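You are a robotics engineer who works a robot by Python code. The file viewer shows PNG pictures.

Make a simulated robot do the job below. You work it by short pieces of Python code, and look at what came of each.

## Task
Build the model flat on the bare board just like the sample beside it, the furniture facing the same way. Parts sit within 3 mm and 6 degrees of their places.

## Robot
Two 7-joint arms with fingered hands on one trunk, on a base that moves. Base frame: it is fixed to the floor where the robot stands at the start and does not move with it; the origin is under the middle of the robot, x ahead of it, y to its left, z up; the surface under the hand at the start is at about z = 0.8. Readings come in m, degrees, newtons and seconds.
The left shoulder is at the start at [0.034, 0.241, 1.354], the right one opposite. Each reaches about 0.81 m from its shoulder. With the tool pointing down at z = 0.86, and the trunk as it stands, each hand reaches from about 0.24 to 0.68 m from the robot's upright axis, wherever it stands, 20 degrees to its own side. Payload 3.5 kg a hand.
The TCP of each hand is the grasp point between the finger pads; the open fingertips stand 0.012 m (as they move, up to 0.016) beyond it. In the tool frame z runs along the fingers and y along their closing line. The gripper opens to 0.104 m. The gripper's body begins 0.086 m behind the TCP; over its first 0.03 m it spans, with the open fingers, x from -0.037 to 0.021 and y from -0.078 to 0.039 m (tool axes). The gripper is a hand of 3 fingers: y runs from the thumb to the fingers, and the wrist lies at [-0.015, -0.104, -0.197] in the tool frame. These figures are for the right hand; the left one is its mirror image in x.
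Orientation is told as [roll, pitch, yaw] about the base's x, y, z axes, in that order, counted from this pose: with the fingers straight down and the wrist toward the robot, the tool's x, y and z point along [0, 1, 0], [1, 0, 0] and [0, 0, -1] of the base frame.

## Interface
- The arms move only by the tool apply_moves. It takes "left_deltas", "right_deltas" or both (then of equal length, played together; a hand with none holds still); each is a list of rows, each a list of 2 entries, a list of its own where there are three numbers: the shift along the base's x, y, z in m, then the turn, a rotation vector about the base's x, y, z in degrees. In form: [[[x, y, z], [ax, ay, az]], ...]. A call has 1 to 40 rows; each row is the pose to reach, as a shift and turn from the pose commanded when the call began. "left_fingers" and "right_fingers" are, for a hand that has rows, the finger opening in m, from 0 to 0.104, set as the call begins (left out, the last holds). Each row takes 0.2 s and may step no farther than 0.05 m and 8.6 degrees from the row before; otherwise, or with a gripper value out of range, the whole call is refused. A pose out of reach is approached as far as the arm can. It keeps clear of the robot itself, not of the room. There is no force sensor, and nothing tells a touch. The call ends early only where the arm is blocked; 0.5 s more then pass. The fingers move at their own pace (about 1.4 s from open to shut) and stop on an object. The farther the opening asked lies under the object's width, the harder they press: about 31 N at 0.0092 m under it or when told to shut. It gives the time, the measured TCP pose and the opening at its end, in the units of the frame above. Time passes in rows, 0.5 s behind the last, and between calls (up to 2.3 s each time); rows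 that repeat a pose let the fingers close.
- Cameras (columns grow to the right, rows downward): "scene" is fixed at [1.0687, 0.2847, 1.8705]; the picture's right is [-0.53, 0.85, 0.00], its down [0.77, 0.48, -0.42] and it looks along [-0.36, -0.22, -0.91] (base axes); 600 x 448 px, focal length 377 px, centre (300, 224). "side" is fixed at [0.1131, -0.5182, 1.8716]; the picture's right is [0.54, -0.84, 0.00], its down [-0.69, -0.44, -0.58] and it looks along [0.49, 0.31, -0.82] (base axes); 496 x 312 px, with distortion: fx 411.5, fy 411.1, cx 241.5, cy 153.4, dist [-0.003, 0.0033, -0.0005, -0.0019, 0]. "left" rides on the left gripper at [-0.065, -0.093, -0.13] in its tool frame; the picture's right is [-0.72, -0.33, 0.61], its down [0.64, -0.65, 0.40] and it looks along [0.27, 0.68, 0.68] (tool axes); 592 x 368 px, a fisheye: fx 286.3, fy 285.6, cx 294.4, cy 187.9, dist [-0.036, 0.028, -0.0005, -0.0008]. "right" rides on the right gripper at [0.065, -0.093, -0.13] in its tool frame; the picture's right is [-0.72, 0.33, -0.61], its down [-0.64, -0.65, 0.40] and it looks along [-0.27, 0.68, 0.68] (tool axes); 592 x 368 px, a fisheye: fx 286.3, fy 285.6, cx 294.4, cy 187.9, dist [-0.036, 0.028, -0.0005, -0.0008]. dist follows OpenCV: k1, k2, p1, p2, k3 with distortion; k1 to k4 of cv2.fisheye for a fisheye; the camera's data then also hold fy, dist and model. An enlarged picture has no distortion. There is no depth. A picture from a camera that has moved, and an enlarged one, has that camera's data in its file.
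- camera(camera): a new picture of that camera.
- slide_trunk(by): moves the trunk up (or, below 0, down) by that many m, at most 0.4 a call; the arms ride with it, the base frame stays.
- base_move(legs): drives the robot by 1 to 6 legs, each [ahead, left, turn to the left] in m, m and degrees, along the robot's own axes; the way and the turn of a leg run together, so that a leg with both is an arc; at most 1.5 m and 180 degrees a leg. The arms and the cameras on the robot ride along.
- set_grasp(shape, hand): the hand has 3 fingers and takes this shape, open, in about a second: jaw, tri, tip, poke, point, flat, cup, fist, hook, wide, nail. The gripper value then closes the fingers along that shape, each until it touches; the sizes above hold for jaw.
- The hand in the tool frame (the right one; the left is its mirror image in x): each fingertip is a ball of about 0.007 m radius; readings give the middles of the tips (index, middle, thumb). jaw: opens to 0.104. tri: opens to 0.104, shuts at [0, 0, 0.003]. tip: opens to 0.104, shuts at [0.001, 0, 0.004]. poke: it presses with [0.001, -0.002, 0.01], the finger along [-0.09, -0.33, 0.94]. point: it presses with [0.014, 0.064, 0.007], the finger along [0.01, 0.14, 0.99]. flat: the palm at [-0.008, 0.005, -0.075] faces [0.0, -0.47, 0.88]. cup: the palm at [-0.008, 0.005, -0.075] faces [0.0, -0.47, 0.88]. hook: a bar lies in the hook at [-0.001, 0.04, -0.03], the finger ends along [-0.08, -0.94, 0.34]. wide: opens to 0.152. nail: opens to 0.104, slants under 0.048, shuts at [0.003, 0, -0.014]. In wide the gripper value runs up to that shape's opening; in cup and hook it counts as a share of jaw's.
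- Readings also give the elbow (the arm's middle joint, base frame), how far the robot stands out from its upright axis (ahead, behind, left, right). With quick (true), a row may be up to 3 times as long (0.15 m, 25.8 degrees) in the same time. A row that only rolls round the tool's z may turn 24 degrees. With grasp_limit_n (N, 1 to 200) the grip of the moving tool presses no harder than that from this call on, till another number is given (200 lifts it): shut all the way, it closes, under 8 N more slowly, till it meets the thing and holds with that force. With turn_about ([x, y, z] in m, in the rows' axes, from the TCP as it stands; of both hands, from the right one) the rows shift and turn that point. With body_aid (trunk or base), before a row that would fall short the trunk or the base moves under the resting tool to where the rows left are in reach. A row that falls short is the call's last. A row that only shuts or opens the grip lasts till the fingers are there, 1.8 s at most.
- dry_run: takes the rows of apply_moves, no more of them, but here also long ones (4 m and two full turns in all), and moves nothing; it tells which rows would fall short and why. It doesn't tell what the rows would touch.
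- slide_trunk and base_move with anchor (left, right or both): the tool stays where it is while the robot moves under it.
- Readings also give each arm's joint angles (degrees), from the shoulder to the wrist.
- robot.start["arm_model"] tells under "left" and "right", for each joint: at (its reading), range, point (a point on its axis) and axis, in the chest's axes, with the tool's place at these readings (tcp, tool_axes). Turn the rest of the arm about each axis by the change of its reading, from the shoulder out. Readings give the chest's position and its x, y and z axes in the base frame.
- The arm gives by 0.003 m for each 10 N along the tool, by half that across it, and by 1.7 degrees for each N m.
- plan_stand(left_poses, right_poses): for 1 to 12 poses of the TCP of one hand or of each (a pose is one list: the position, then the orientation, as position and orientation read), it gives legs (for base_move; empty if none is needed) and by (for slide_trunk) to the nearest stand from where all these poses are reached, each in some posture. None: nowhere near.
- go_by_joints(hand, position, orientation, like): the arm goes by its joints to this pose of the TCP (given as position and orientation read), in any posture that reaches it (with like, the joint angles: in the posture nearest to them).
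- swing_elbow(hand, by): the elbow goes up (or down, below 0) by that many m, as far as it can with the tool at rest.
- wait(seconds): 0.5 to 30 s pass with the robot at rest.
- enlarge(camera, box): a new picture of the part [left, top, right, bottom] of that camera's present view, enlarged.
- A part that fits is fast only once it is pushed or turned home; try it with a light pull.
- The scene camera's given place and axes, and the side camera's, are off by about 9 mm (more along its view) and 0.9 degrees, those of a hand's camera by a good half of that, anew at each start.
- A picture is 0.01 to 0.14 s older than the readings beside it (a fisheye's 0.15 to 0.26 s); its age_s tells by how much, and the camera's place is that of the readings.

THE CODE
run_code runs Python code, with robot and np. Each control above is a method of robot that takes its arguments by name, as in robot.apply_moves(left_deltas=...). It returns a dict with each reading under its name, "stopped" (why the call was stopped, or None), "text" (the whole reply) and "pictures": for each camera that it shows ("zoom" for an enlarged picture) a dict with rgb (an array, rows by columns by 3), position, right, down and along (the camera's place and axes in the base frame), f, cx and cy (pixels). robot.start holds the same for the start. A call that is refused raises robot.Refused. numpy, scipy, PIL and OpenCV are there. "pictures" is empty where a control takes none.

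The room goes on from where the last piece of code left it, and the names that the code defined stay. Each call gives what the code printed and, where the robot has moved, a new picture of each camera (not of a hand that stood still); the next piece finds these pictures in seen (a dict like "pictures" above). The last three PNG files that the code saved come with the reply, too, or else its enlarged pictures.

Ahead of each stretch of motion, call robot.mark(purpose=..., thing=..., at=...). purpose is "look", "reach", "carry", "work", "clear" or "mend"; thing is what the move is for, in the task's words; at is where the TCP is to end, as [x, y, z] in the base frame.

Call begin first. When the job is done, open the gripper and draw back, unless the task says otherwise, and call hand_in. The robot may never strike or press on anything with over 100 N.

Request:
begin()

```text
The code runs in /workdir/runs/start0.
clock: 0.0
left_position: [0.3936, 0.1148, 1.0995]
left_orientation: [0.1, 0.0, -0.1]
left_finger_gap: 0.1037
left_shape: jaw
left_fingertips: [[-0.0058, 0.0582, 0.0034], [0.0109, 0.0588, 0.0036], [-0.0001, -0.0592, 0.0025]]
left_joint angles: [18.0, -4.3, -23.8, 133.3, -13.4, -114.6, 15.4]
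left_elbow: [0.1394, 0.2068, 1.0743]
right_position: [0.506, -0.2675, 1.1061]
right_orientation: [-0.1, 0.0, 0.1]
right_finger_gap: 0.1036
right_shape: jaw
right_fingertips: [[0.0066, 0.0575, 0.0031], [-0.0116, 0.0591, 0.0035], [-0.0006, -0.0594, 0.0021]]
right_joint angles: [32.1, 24.1, -10.5, 111.7, 22.4, -98.8, 18.0]
right_elbow: [0.1961, -0.3562, 1.1267]
trunk travel left (down, up): [-0.449, 0.305]
robot x, y, heading: [0.0046, 0.0006, -0.1]
stands out: [0.582, 0.24, 0.297, 0.426]
chest position: [0.0148, -0.0, 1.3529]
chest axes: [[0.9992, 0.0, -0.0395], [0.0, 1.0, 0.0], [0.0395, 0.0, 0.9992]]
at 0 s; pictures: scene, right, left, side
```

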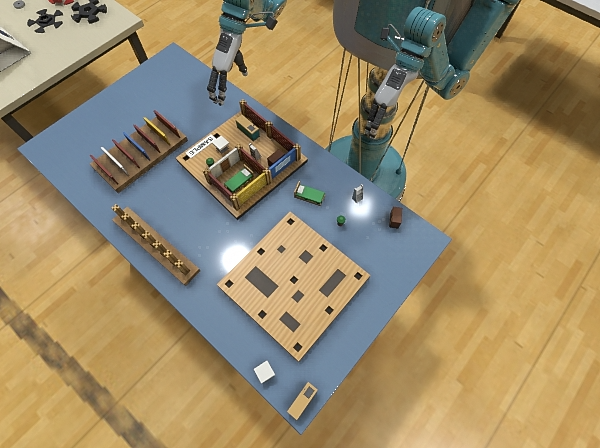

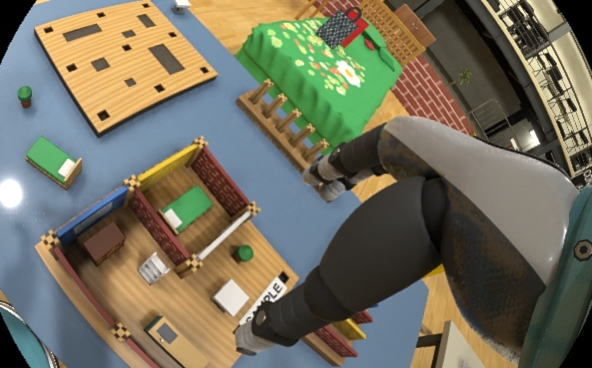

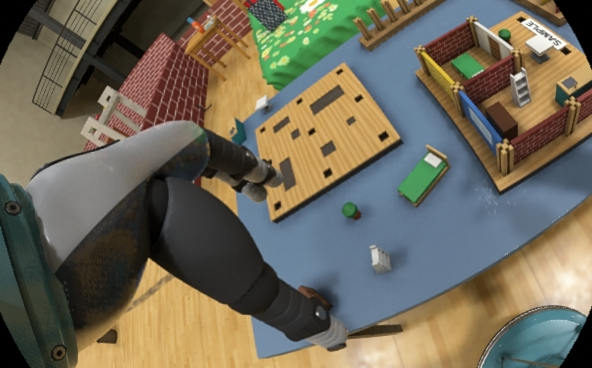

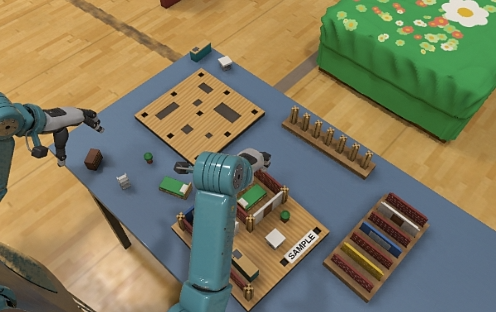

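```python
import numpy as np, cv2, pickle, os
from PIL import Image
print(os.getcwd())
print(robot.start.keys())
for k,v in robot.start['pictures'].items():
    print(k,{a:b for a,b in v.items() if a!='rgb'})
print(robot.start['arm_model'])
Z={}
def zoom(cam,box,name=None):
    r=robot.enlarge(camera=cam,box=box)
    p=r['pictures']['zoom']
    if name:
        Z[name]=p
        Image.fromarray(p['rgb']).save(name+'.png')
    return p
p=zoom('scene',[170,95,320,225],'s_sample')
print({a:b for a,b in p.items() if a!='rgb'},p['rgb'].shape)
p=zoom('scene',[210,205,380,365],'s_board')
p=zoom('scene',[80,100,210,290],'s_racks')
```

```text
/workdir/runs/start0
dict_keys(['stopped', 'text', 'clock', 'left_position', 'left_orientation', 'left_finger_gap', 'left_shape', 'left_fingertips', 'left_joint angles', 'left_elbow', 'right_position', 'right_orientation', 'right_finger_gap', 'right_shape', 'right_fingertips', 'right_joint angles', 'right_elbow', 'trunk travel left (down, up)', 'robot x, y, heading', 'stands out', 'chest position', 'chest axes', 'pictures', 'arm_model'])
scene {'position': array([1.0687, 0.2847, 1.8705]), 'right': array([-0.5256,  0.8507,  0.    ]), 'down': array([ 0.7703,  0.4759, -0.4244]), 'along': array([-0.3611, -0.2231, -0.9055]), 'f': 377.1, 'cx': 300.0, 'cy': 224.0, 'age_s': 0.102}
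right {'position': array([ 0.4125, -0.2045,  1.2344]), 'right': array([ 0.328 , -0.7188,  0.613 ]), 'down': array([-0.6526, -0.6417, -0.4031]), 'along': array([ 0.683 , -0.2679, -0.6795]), 'f': 286.3, 'cx': 294.4, 'cy': 187.9, 'fy': 285.6, 'dist': array([-0.036 ,  0.028 , -0.0005, -0.0008]), 'model': 'fisheye', 'age_s': 0.186}
left {'position': array([0.2999, 0.0491, 1.2297]), 'right': array([-0.3254, -0.7197, -0.6133]), 'down': array([-0.6535,  0.6399, -0.4043]), 'along': array([ 0.6835,  0.2692, -0.6786]), 'f': 286.3, 'cx': 294.4, 'cy': 187.9, 'fy': 285.6, 'dist': array([-0.036 ,  0.028 , -0.0005, -0.0008]), 'model': 'fisheye', 'age_s': 0.233}
side {'position': array([ 0.1131, -0.5182,  1.8716]), 'right': array([ 0.5377, -0.8431,  0.    ]), 'down': array([-0.6892, -0.4396, -0.576 ]), 'along': array([ 0.4856,  0.3097, -0.8175]), 'f': 411.5, 'cx': 241.5, 'cy': 153.4, 'fy': 411.1, 'dist': array([-0.003 ,  0.0033, -0.0005, -0.0019,  0.    ]), 'model': 'radial', 'age_s': 0.079}
{'left': {'at': [18.0, -4.29, -23.76, 133.3, -13.36, -114.6, 15.38], 'range': [[-66.0, 170.0], [-23.0, 147.0], [-147.0, 147.0], [2.0, 144.0], [-164.0, 164.0], [-115.0, 115.0], [-172.0, 172.0]], 'point': [[0.02, 0.1735, 0.0], [0.02, 0.2405, 0.0], [0.0479, 0.2338, -0.0858], [0.1377, 0.2064, -0.2771], [0.1981, 0.1755, -0.2126], [0.2767, 0.1298, -0.0466], [0.3115, 0.1298, -0.0892]], 'axis': [[0.0, -1.0, 0.0], [0.9511, 0.0, 0.309], [-0.3081, 0.0747, 0.9484], [-0.4044, -0.9127, -0.0595], [-0.4154, 0.2412, -0.8771], [-0.2052, -0.9642, -0.168], [-0.6328, -0.0002, 0.7743]], 'slides': [False, False, False, False, False, False, False], 'tcp': [0.3889, 0.1148, -0.2396], 'tool_axes': [[-0.0002, 1.0, 0.0002], [0.9992, 0.0002, 0.0394], [0.0394, 0.0002, -0.9992]]}, 'right': {'at': [32.07, 24.14, -10.51, 111.74, 22.36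, -98.77, 18.01], 'range': [[-66.0, 170.0], [-23.0, 147.0], [-147.0, 147.0], [2.0, 144.0], [-164.0, 164.0], [-115.0, 115.0], [-172.0, 172.0]], 'point': [[0.02, -0.1735, 0.0], [0.02, -0.2405, 0.0], [0.0638, -0.2775, -0.07], [0.1912, -0.3591, -0.22], [0.2697, -0.3409, -0.1723], [0.3892, -0.283, -0.0374], [0.424, -0.283, -0.08]], 'axis': [[0.0, -1.0, 0.0], [-0.8474, 0.0, -0.531], [0.4846, -0.4089, -0.7733], [-0.059, -0.8973, 0.4375], [0.6312, 0.306, 0.7127], [0.2397, -0.9509, 0.196], [0.6328, -0.0001, -0.7743]], 'slides': [False, False, False, False, False, False, False], 'tcp': [0.5013, -0.2679, -0.2304], 'tool_axes': [[-0.0003, 1.0, -0.0003], [0.9992, 0.0003, 0.0394], [0.0394, -0.0003, -0.9992]]}}
{'position': array([1.0687, 0.2847, 1.8705]), 'right': array([-0.5256,  0.8507,  0.    ]), 'down': array([ 0.7703,  0.4759, -0.4244]), 'along': array([-0.3611, -0.2231, -0.9055]), 'f': 1299.6, 'cx': 489.5, 'cy': 444.6, 'age_s': 0.102} (448, 600, 3)
at 0 s; pictures: s_sample.png, s_board.png, s_racks.png
```

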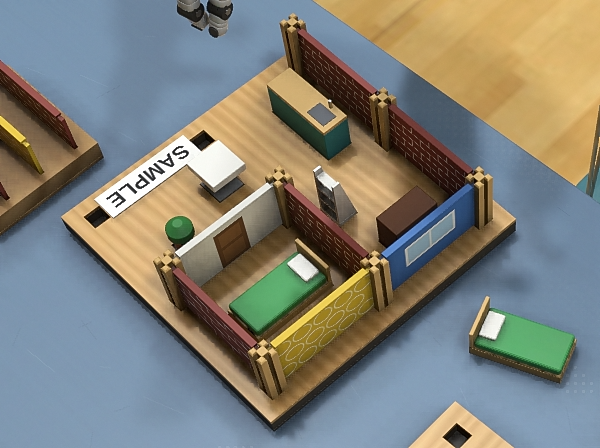

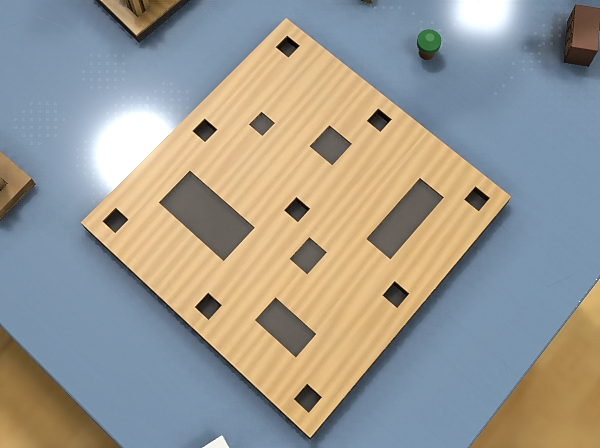

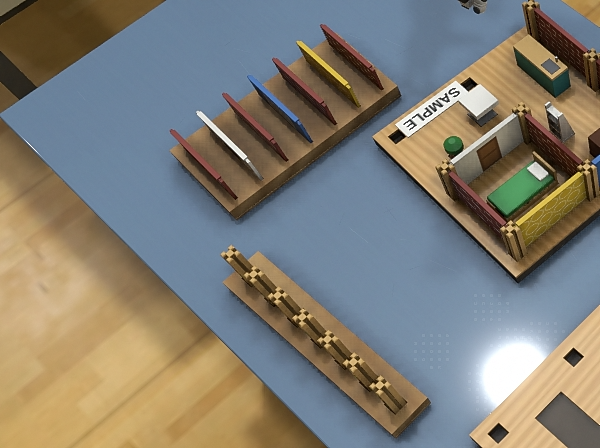

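```python
p=zoom('scene',[210,135,310,210],'s_sample1')
p=zoom('scene',[200,95,300,170],'s_sample2')
p=zoom('scene',[290,170,410,240],'s_furn')
```

```text
at 0 s; pictures: s_sample1.png, s_sample2.png, s_furn.png
```

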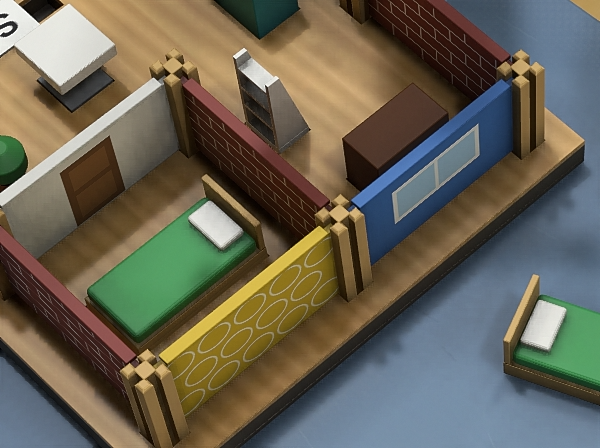

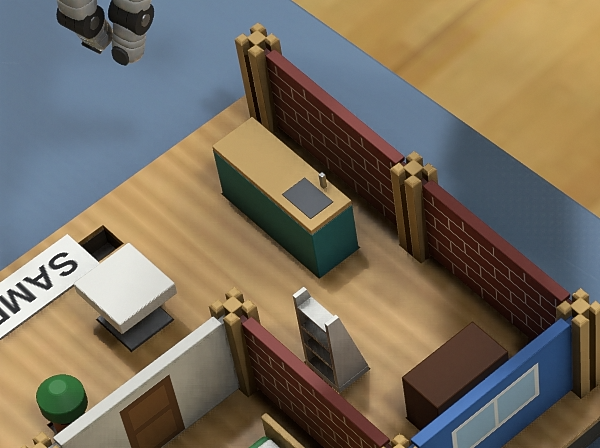

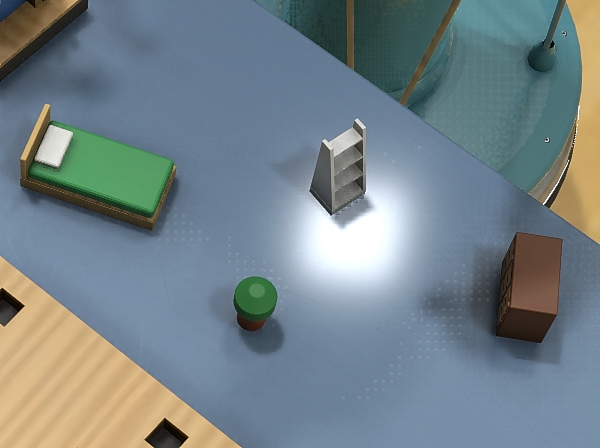

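```python
p=zoom('scene',[105,200,205,285],'s_posts')
p=zoom('scene',[85,105,195,195],'s_walls')
p=zoom('scene',[240,350,340,425],'s_furn2')
```

```text
at 0 s; pictures: s_posts.png, s_walls.png, s_furn2.png
```

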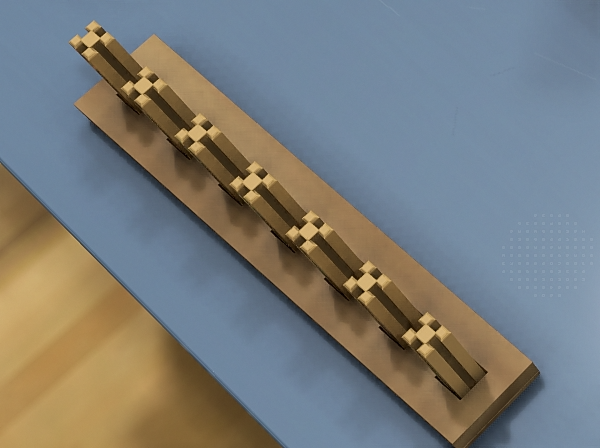

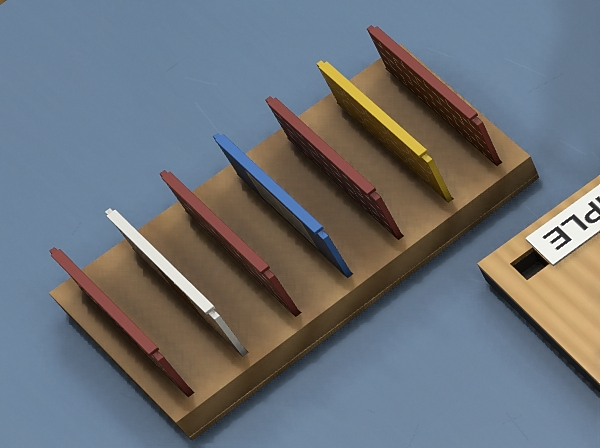

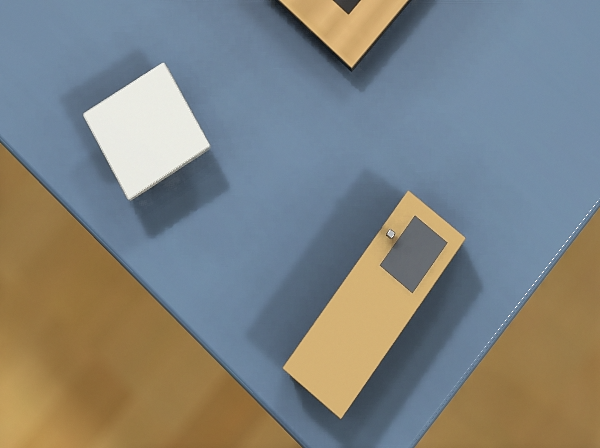

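```python
p=zoom('side',[275,100,385,185],'d_posts')
p=zoom('side',[315,185,440,305],'d_walls')
p=zoom('side',[165,160,335,312],'d_sample')
```

```text
at 0 s; pictures: d_posts.png, d_walls.png, d_sample.png
```

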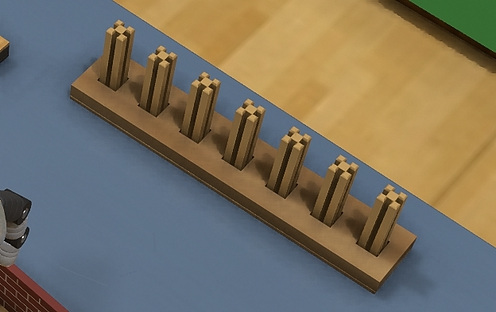

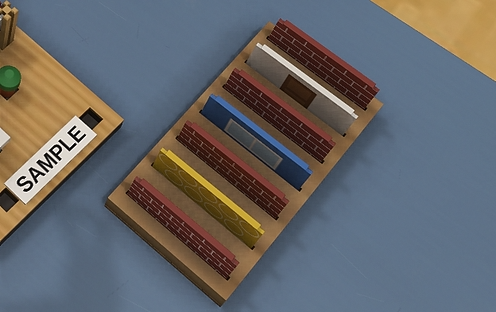

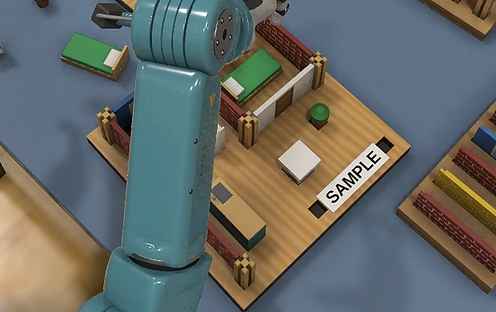

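```python
p=zoom('side',[128,62,272,170],'d_board')
p=zoom('side',[78,135,200,210],'d_furn')
p=zoom('side',[175,30,258,82],'d_furn2')
```

```text
at 0 s; pictures: d_board.png, d_furn.png, d_furn2.png
```

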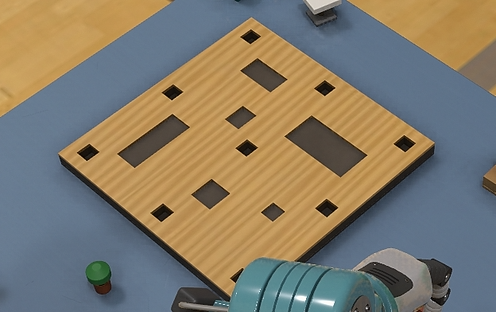

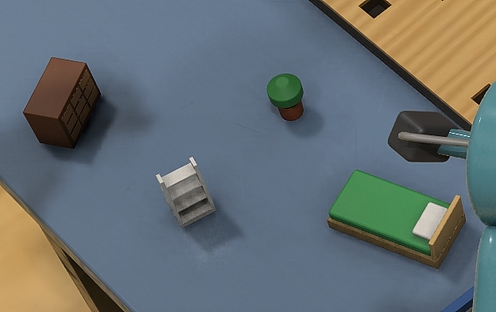

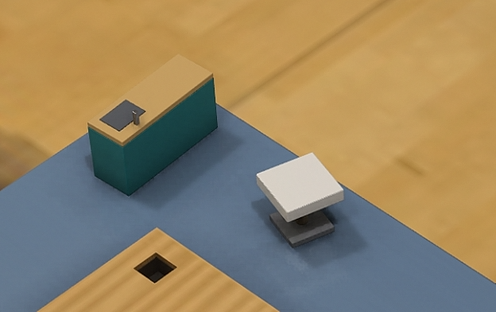

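```python
p=zoom('right',[30,130,290,368],'r_sample')
print({a:b for a,b in p.items() if a!='rgb'},p['rgb'].shape)
p=zoom('left',[405,0,592,200],'l_sample')
p=zoom('left',[240,50,420,230],'l_board')
```

```text
{'position': array([ 0.4125, -0.2045,  1.2344]), 'right': array([ 0.328 , -0.7188,  0.613 ]), 'down': array([-0.6526, -0.6417, -0.4031]), 'along': array([ 0.683 , -0.2679, -0.6795]), 'f': 241.9, 'cx': 518.4, 'cy': 73.2, 'age_s': 0.186} (592, 592, 3)
at 0 s; pictures: r_sample.png, l_sample.png, l_board.png
```

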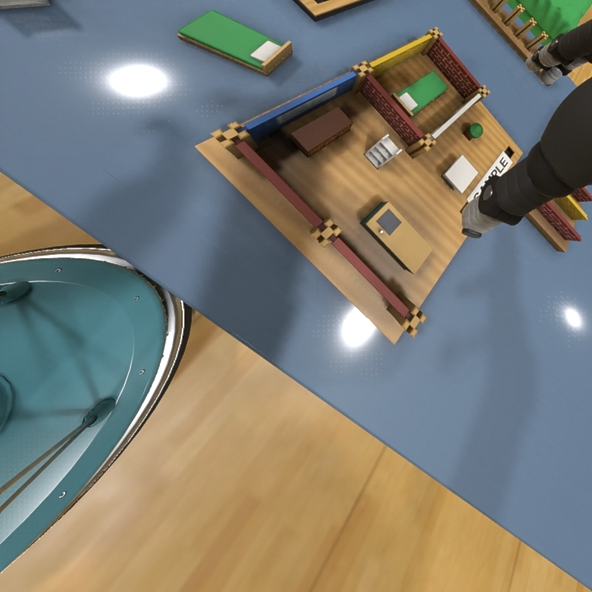

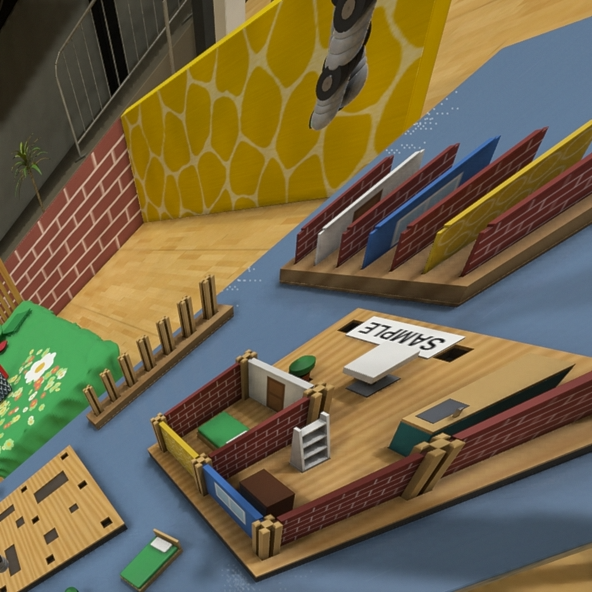

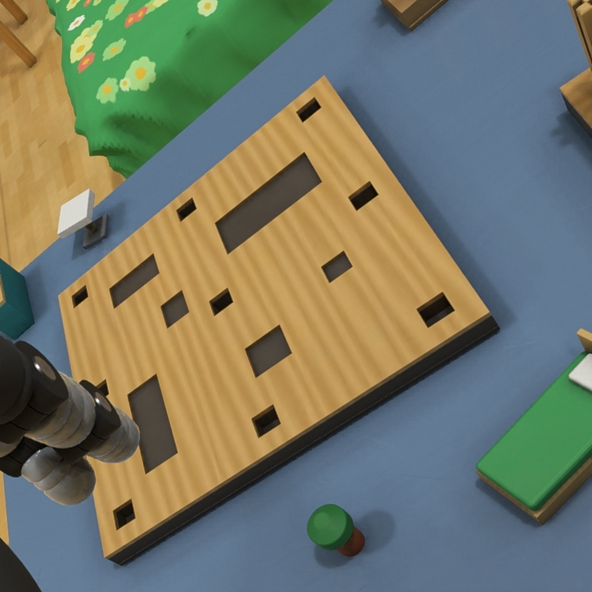

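```python
src = r'''
import numpy as np, cv2
from PIL import Image, ImageDraw
from scipy.spatial.transform import Rotation as Rot
from scipy.optimize import least_squares
def Rof(p):
    R=np.array([p['right'],p['down'],p['along']],float)
    U,S,Vt=np.linalg.svd(R); return U@Vt   # world->cam
def proj(p,X):
    X=np.asarray(X,float); sh=X.shape[:-1]
    c=(X.reshape(-1,3)-p['position'])@Rof(p).T
    fx=p['f']; fy=p.get('fy',fx); m=p.get('model')
    if m=='fisheye':
        r=np.hypot(c[:,0],c[:,1]); th=np.arctan2(r,c[:,2]); k=p['dist']
        td=th*(1+k[0]*th**2+k[1]*th**4+k[2]*th**6+k[3]*th**8)
        s=td/np.maximum(r,1e-12); x=c[:,0]*s; y=c[:,1]*s
    else:
        x=c[:,0]/c[:,2]; y=c[:,1]/c[:,2]
        if m=='radial':
            k=p['dist']; r2=x*x+y*y; d=1+k[0]*r2+k[1]*r2*r2+k[4]*r2**3
            x,y=x*d+2*k[2]*x*y+k[3]*(r2+2*x*x), y*d+k[2]*(r2+2*y*y)+2*k[3]*x*y
    return np.stack([fx*x+p['cx'],fy*y+p['cy']],-1).reshape(sh+(2,))
def ray(p,uv):
    uv=np.asarray(uv,float); sh=uv.shape[:-1]; uv=uv.reshape(-1,2)
    fx=p['f']; fy=p.get('fy',fx); m=p.get('model')
    x=(uv[:,0]-p['cx'])/fx; y=(uv[:,1]-p['cy'])/fy
    if m=='fisheye':
        td=np.hypot(x,y); th=td.copy(); k=p['dist']
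        for i in range(20): th=td/(1+k[0]*th**2+k[1]*th**4+k[2]*th**6+k[3]*th**8)
        s=np.sin(th)/np.maximum(td,1e-12); c=np.stack([x*s,y*s,np.cos(th)],-1)
    else:
        if m=='radial':
            k=p['dist']; x0,y0=x.copy(),y.copy()
            for i in range(20):
                r2=x*x+y*y; d=1+k[0]*r2+k[1]*r2*r2+k[4]*r2**3
                x,y=(x0-2*k[2]*x*y-k[3]*(r2+2*x*x))/d,(y0-k[2]*(r2+2*y*y)-2*k[3]*x*y)/d
        c=np.stack([x,y,np.ones_like(x)],-1); c/=np.linalg.norm(c,axis=1)[:,None]
    return (c@Rof(p)).reshape(sh+(3,))
def onz(p,uv,z):
    d=ray(p,uv); t=(z-p['position'][2])/d[...,2]
    return p['position']+d*t[...,None]
def tri(*obs):
    A=np.zeros((3,3)); b=np.zeros(3)
    for p,uv in obs:
        d=ray(p,uv); M=np.eye(3)-np.outer(d,d); A+=M; b+=M@p['position']
    X=np.linalg.solve(A,b)
    res=[np.linalg.norm(np.cross(X-p['position'],ray(p,uv))) for p,uv in obs]
    return X,np.array(res)
def sample(p,X):
    uv=proj(p,X).astype(np.float32)-np.float32(p.get('off',0.0))
    return cv2.remap(np.ascontiguousarray(p['rgb']),uv[...,0],uv[...,1],cv2.INTER_CUBIC)
def ortho(p,x0,x1,y0,y1,z,res=0.0005):
    # up = +x, left = +y
    xs=np.arange(x1,x0,-res); ys=np.arange(y1,y0,-res)
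    X=np.stack(np.broadcast_arrays(xs[:,None],ys[None,:],z),-1)
    return sample(p,X)
def save(img,name): Image.fromarray(img).save(name+'.png')
'''
open('geo.py','w').write(src); exec(src)
np.set_printoptions(precision=4,suppress=True,linewidth=160)
sb=Z['s_board']; db=Z['d_board']; lb=Z['l_board']
# sockets
S=[(288,46),(205,130),(115,220),(379,119),(297,209),(208,306),(477,199),(396,294),(308,398)]
D=[None,(327,208),(404,143.5),(162,212.5),(246.5,148),(324.5,88),(87.5,152),(172.5,92.5),(250,36)]
L=[(435,309),(363,195),(308,108),(266,420),(221,301),(187,208),(124,513),None,(80,296)]
for s,d,l in zip(S,D,L):
    o=[(sb,s)]
    if d: o.append((db,d))
    if l: o.append((lb,l))
    print(tri(*o))
```

```text
(array([0.6578, 0.0009, 0.8215]), array([0.0035, 0.0035]))
(array([ 0.7879, -0.0273,  0.8121]), array([0.0026, 0.0094, 0.0101]))
(array([ 0.918 , -0.0503,  0.8127]), array([0.0019, 0.0101, 0.0107]))
(array([0.6797, 0.1254, 0.8147]), array([0.0022, 0.0095, 0.0099]))
(array([0.81  , 0.1028, 0.8136]), array([0.0021, 0.0105, 0.0105]))
(array([0.9406, 0.0796, 0.813 ]), array([0.0021, 0.0108, 0.0105]))
(array([0.7028, 0.2556, 0.8155]), array([0.0017, 0.0106, 0.0099]))
(array([0.8317, 0.2291, 0.8049]), array([0.0053, 0.0053]))
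(array([0.9629, 0.21  , 0.8142]), array([0.0023, 0.0119, 0.0109]))
at 0 s; pictures: none, as the robot has not moved
```

```python
sc=robot.camera(camera='scene')['pictures']['scene']
sd=robot.camera(camera='side')['pictures']['side']
def gridded(p,x0,x1,y0,y1,z,res,step=0.1):
    im=ortho(p,x0,x1,y0,y1,z,res).copy()
    for x in np.arange(np.ceil(x0/step)*step,x1,step):
        r=int((x1-x)/res); cv2.line(im,(0,r),(im.shape[1],r),(255,255,255),1); cv2.putText(im,'%.2f'%x,(2,r-2),0,0.4,(255,0,0),1)
    for y in np.arange(np.ceil(y0/step)*step,y1,step):
        c=int((y1-y)/res); cv2.line(im,(c,0),(c,im.shape[0]),(255,255,255),1); cv2.putText(im,'%.2f'%y,(c+2,12),0,0.4,(255,0,0),1)
    return im
save(gridded(sc,0.1,1.25,-0.9,0.6,0.80,0.0014),'o1')
save(gridded(sd,0.1,1.25,-0.9,0.6,0.80,0.0014),'o2')
```

```text
at 0 s; pictures: o1.png, o2.png
```

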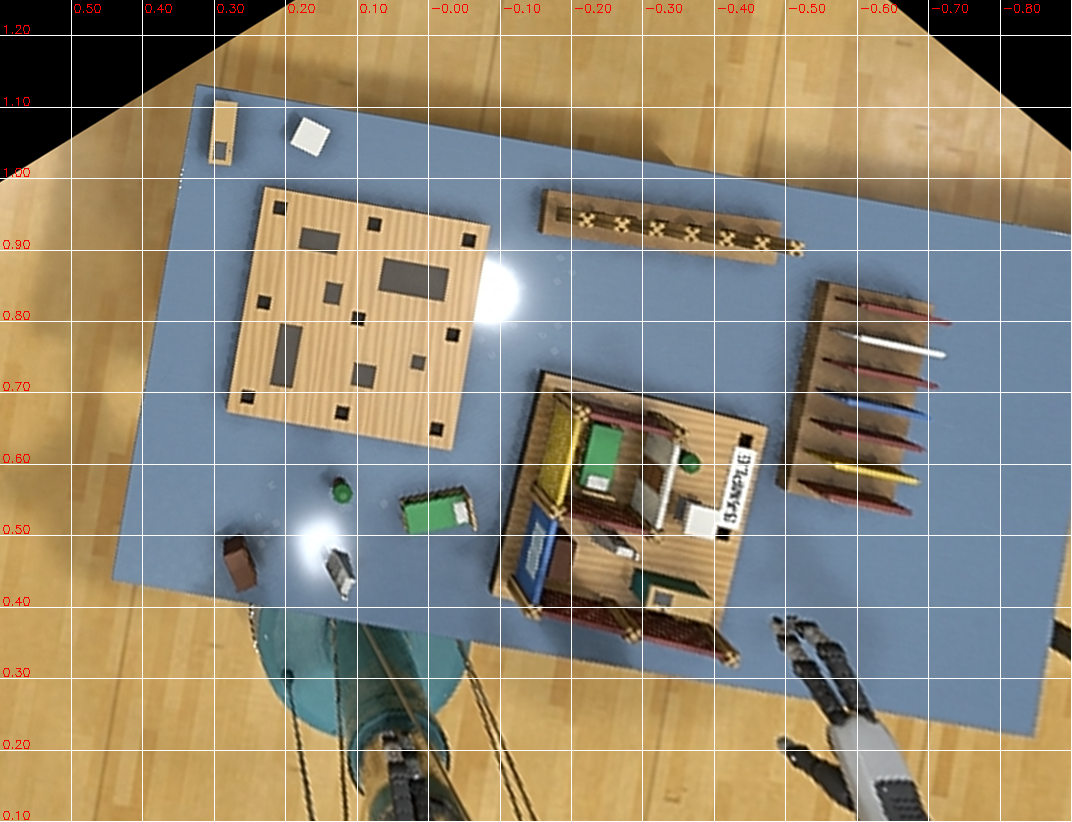

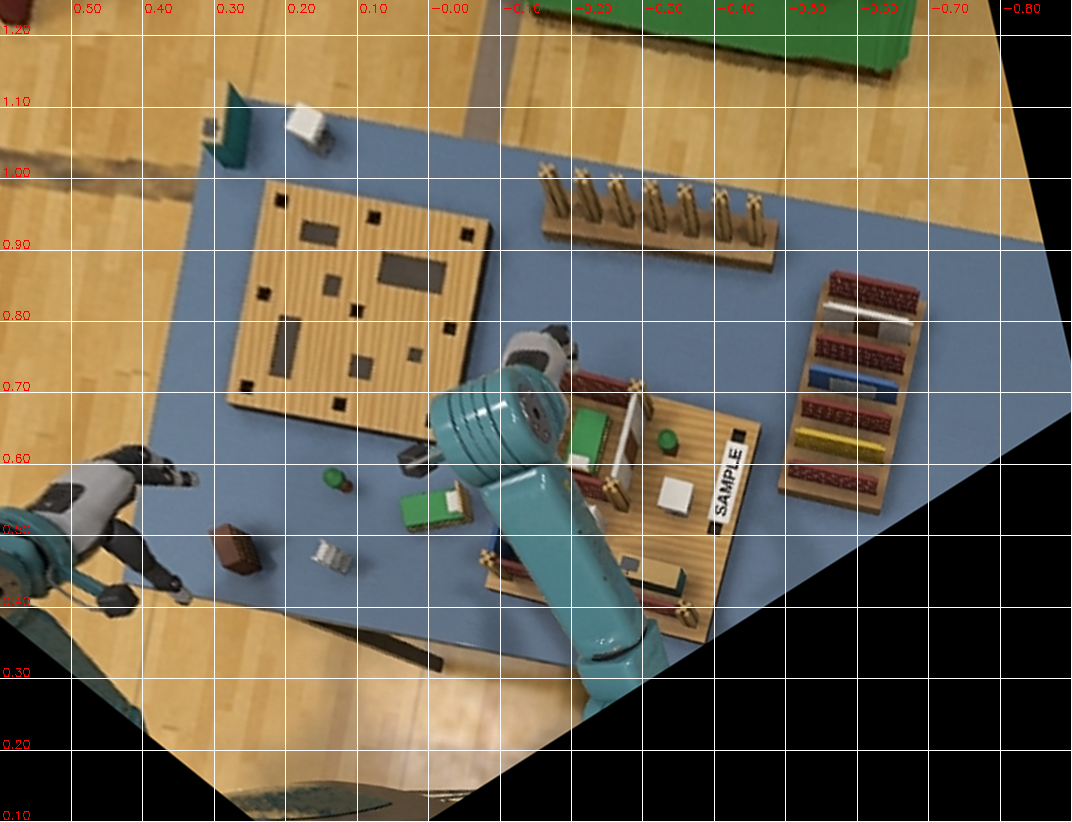

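```python
def ps(l=None,r=None):
    kw={}
    if l: kw['left_poses']=l
    if r: kw['right_poses']=r
    o=robot.plan_stand(**kw); print(o['text'])
    return o
for x in [0.7,0.75,0.8,0.85,0.9,0.95,1.0]:
    print(x); o=ps(r=[[x,-0.24,0.88,0,0,0]])
print(o.keys())
p=zoom('scene',[300,0,540,240],'s_robot')
p=zoom('side',[0,110,270,312],'d_robot')
```

```text
0.7
legs: [[0.075, 0.0, 0.0]]
by: -0.2
0.75
legs: [[0.075, 0.0, 0.0]]
by: -0.3
0.8
legs: [[0.225, 0.0, 0.0]]
by: -0.1
0.85
legs: [[0.225, 0.0, 0.0]]
by: -0.2
0.9
legs: [[0.225, 0.0, 0.0], [0.0, 0.0, 15.0]]
by: -0.2
0.95
legs: [[0.225, 0.0, 0.0], [0.0, 0.0, 30.0]]
by: -0.2
1.0
legs: [[0.225, -0.075, 0.0], [0.0, 0.0, 30.0]]
by: -0.2
dict_keys(['stopped', 'text', 'legs', 'by', 'pictures'])
at 0 s; pictures: scene, side, s_robot.png, d_robot.png
```

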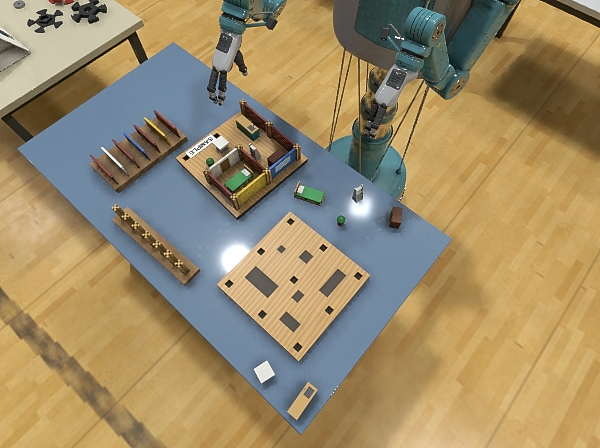

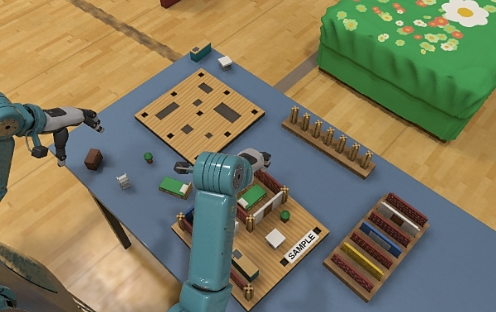

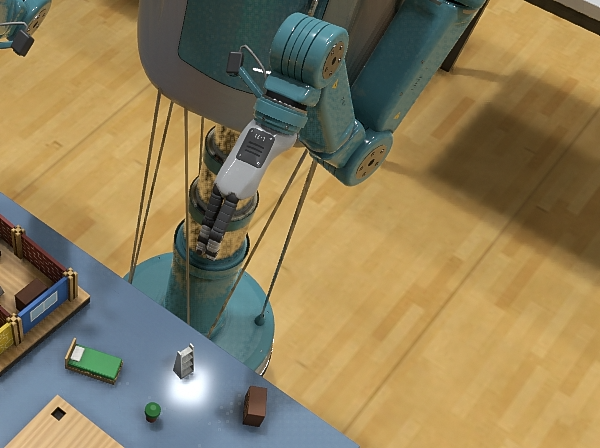

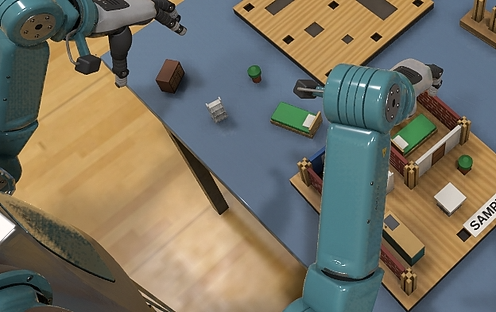

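```python
rr=robot.camera(camera='right')['pictures']['right']
ll=robot.camera(camera='left')['pictures']['left']
save(gridded(sd,-0.4,3.0,-1.6,2.0,0.0,0.004,0.25),'o1')
save(gridded(sc,-0.9,2.5,-1.6,2.0,0.0,0.004,0.25),'o2')
save(gridded(ll,-0.4,3.4,-1.6,2.4,0.0,0.0045,0.25),'o3')
print(onz(sd,[(320,68),(447,141)],0))
print(onz(sc,[(17,149),(175,42),(452,239),(301,434)],0.8))
```

```text
[[ 2.0755  0.1255  0.    ]
 [ 1.9278 -0.751  -0.    ]]
[[ 0.9125 -0.962   0.8   ]
 [ 0.2152 -0.838   0.8   ]
 [ 0.4393  0.4457  0.8   ]
 [ 1.1311  0.3261  0.8   ]]
at 0 s; pictures: o1.png, o2.png, o3.png
```

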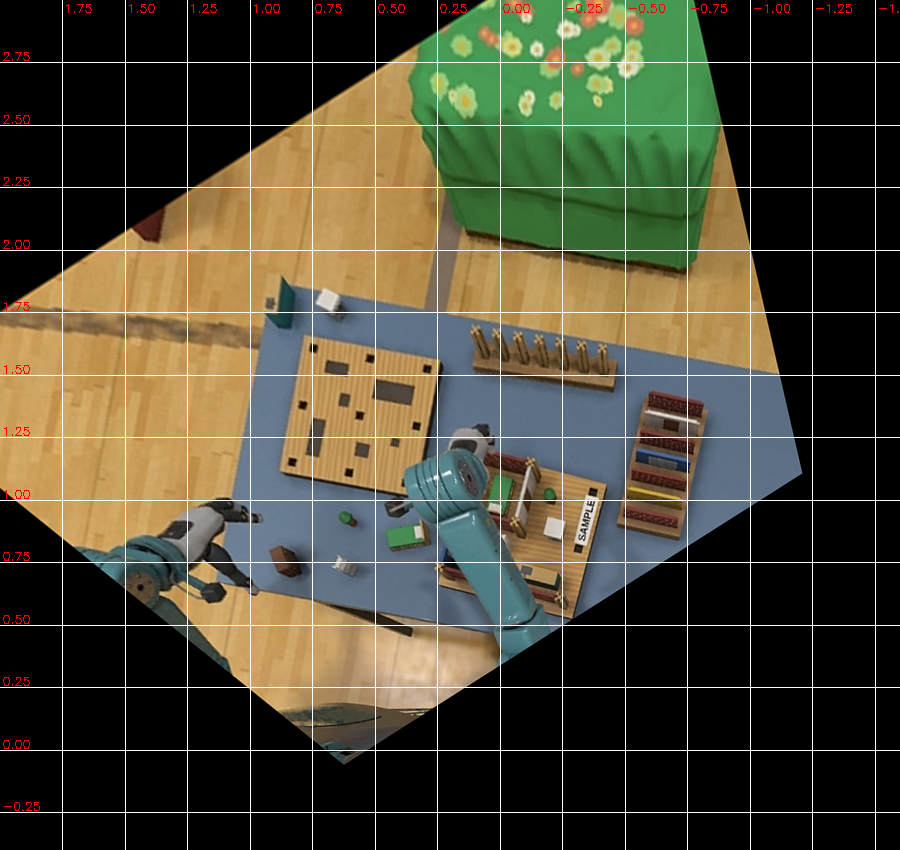

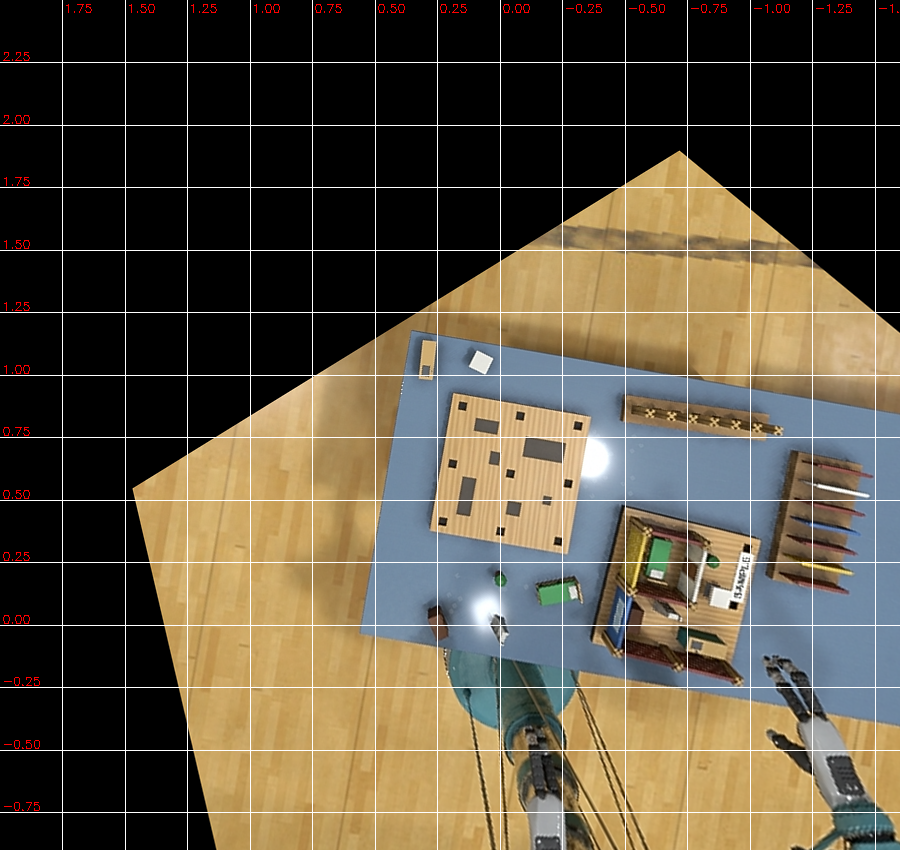

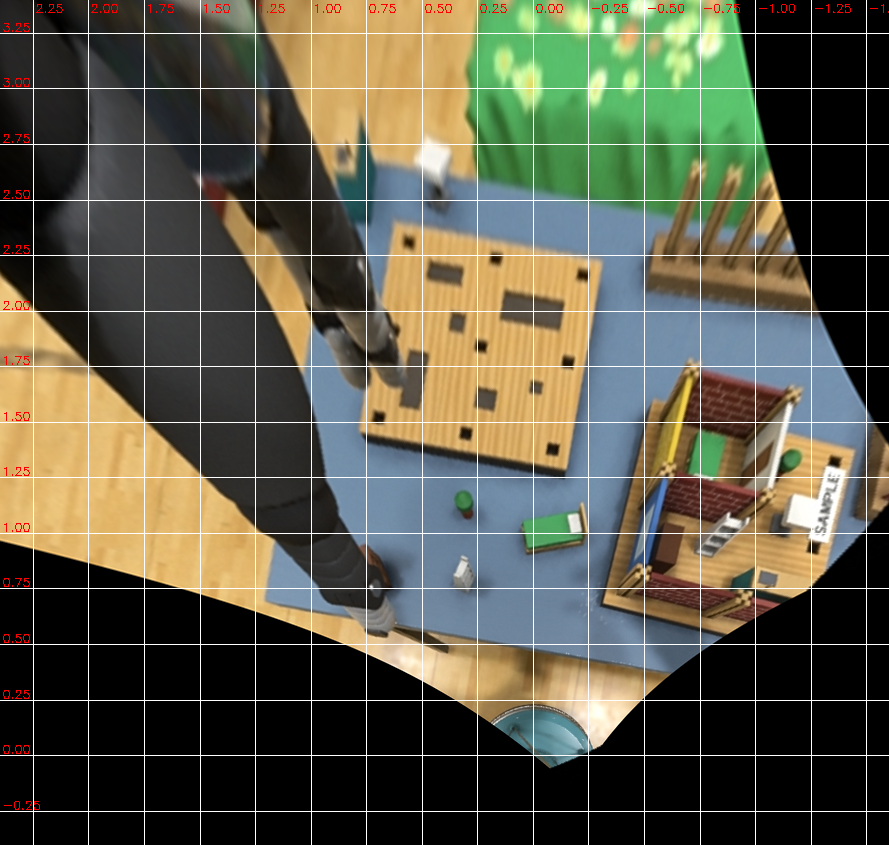

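```python
CAM={'scene':sc,'side':sd,'right':rr,'left':ll}
def zoom_at(cam,X,rad,base=None):
    b=base or CAM[cam]
    X=np.asarray(X,float); d=X-b['position']; D=np.linalg.norm(d); d/=D
    e1=np.cross(d,[0,0,1.]); e1/=np.linalg.norm(e1); e2=np.cross(d,e1)
    pts=np.array([X+rad*(np.cos(a)*e1+np.sin(a)*e2) for a in np.linspace(0,2*np.pi,16,endpoint=False)])
    uv=proj(b,pts); H,W=b['rgb'].shape[:2]
    box=[max(0,int(np.floor(uv[:,0].min()))),max(0,int(np.floor(uv[:,1].min()))),min(W,int(np.ceil(uv[:,0].max()))),min(H,int(np.ceil(uv[:,1].max())))]
    p=robot.enlarge(camera=cam,box=box)['pictures']['zoom']; p['cam']=cam; p['box']=box
    return p
def virt(p,X,rad,n=400,up=(0,0,1.)):
    X=np.asarray(X,float); d=X-p['position']; D=np.linalg.norm(d); d/=D
    e1=np.cross(d,up); e1/=np.linalg.norm(e1); e2=np.cross(d,e1)
    v={'position':p['position'].copy(),'right':e1,'down':e2,'along':d,'f':n/2*D/rad,'cx':n/2,'cy':n/2}
    u=np.stack(np.meshgrid(np.arange(n),np.arange(n)),-1).astype(float)
    v['rgb']=sample(p,p['position']+ray(v,u))
    return v
def row(ims): return np.concatenate(ims,1)
def views(X,rad,cams,n=400):
    return [virt(zoom_at(c,X,rad*1.2),X,rad,n) for c in cams]
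a=views([0.50,-0.225,0.84],0.05,['scene','right','left'])
b=views([0.455,-0.16,0.84],0.06,['scene','right','left'])
save(np.concatenate([row([v['rgb'] for v in a]),row([v['rgb'] for v in b])]),'o1')
a=views([0.47,0.135,0.83],0.05,['scene','side','left'])
b=views([0.465,0.27,0.82],0.06,['scene','side','left'])
save(np.concatenate([row([v['rgb'] for v in a]),row([v['rgb'] for v in b])]),'o2')
a=views([0.43,-0.30,0.84],0.07,['scene','right','side'])
b=views([0.58,-0.345,0.84],0.08,['scene','right','side'])
save(np.concatenate([row([v['rgb'] for v in a]),row([v['rgb'] for v in b])]),'o3')
```

```text
at 0 s; pictures: o1.png, o2.png, o3.png
```

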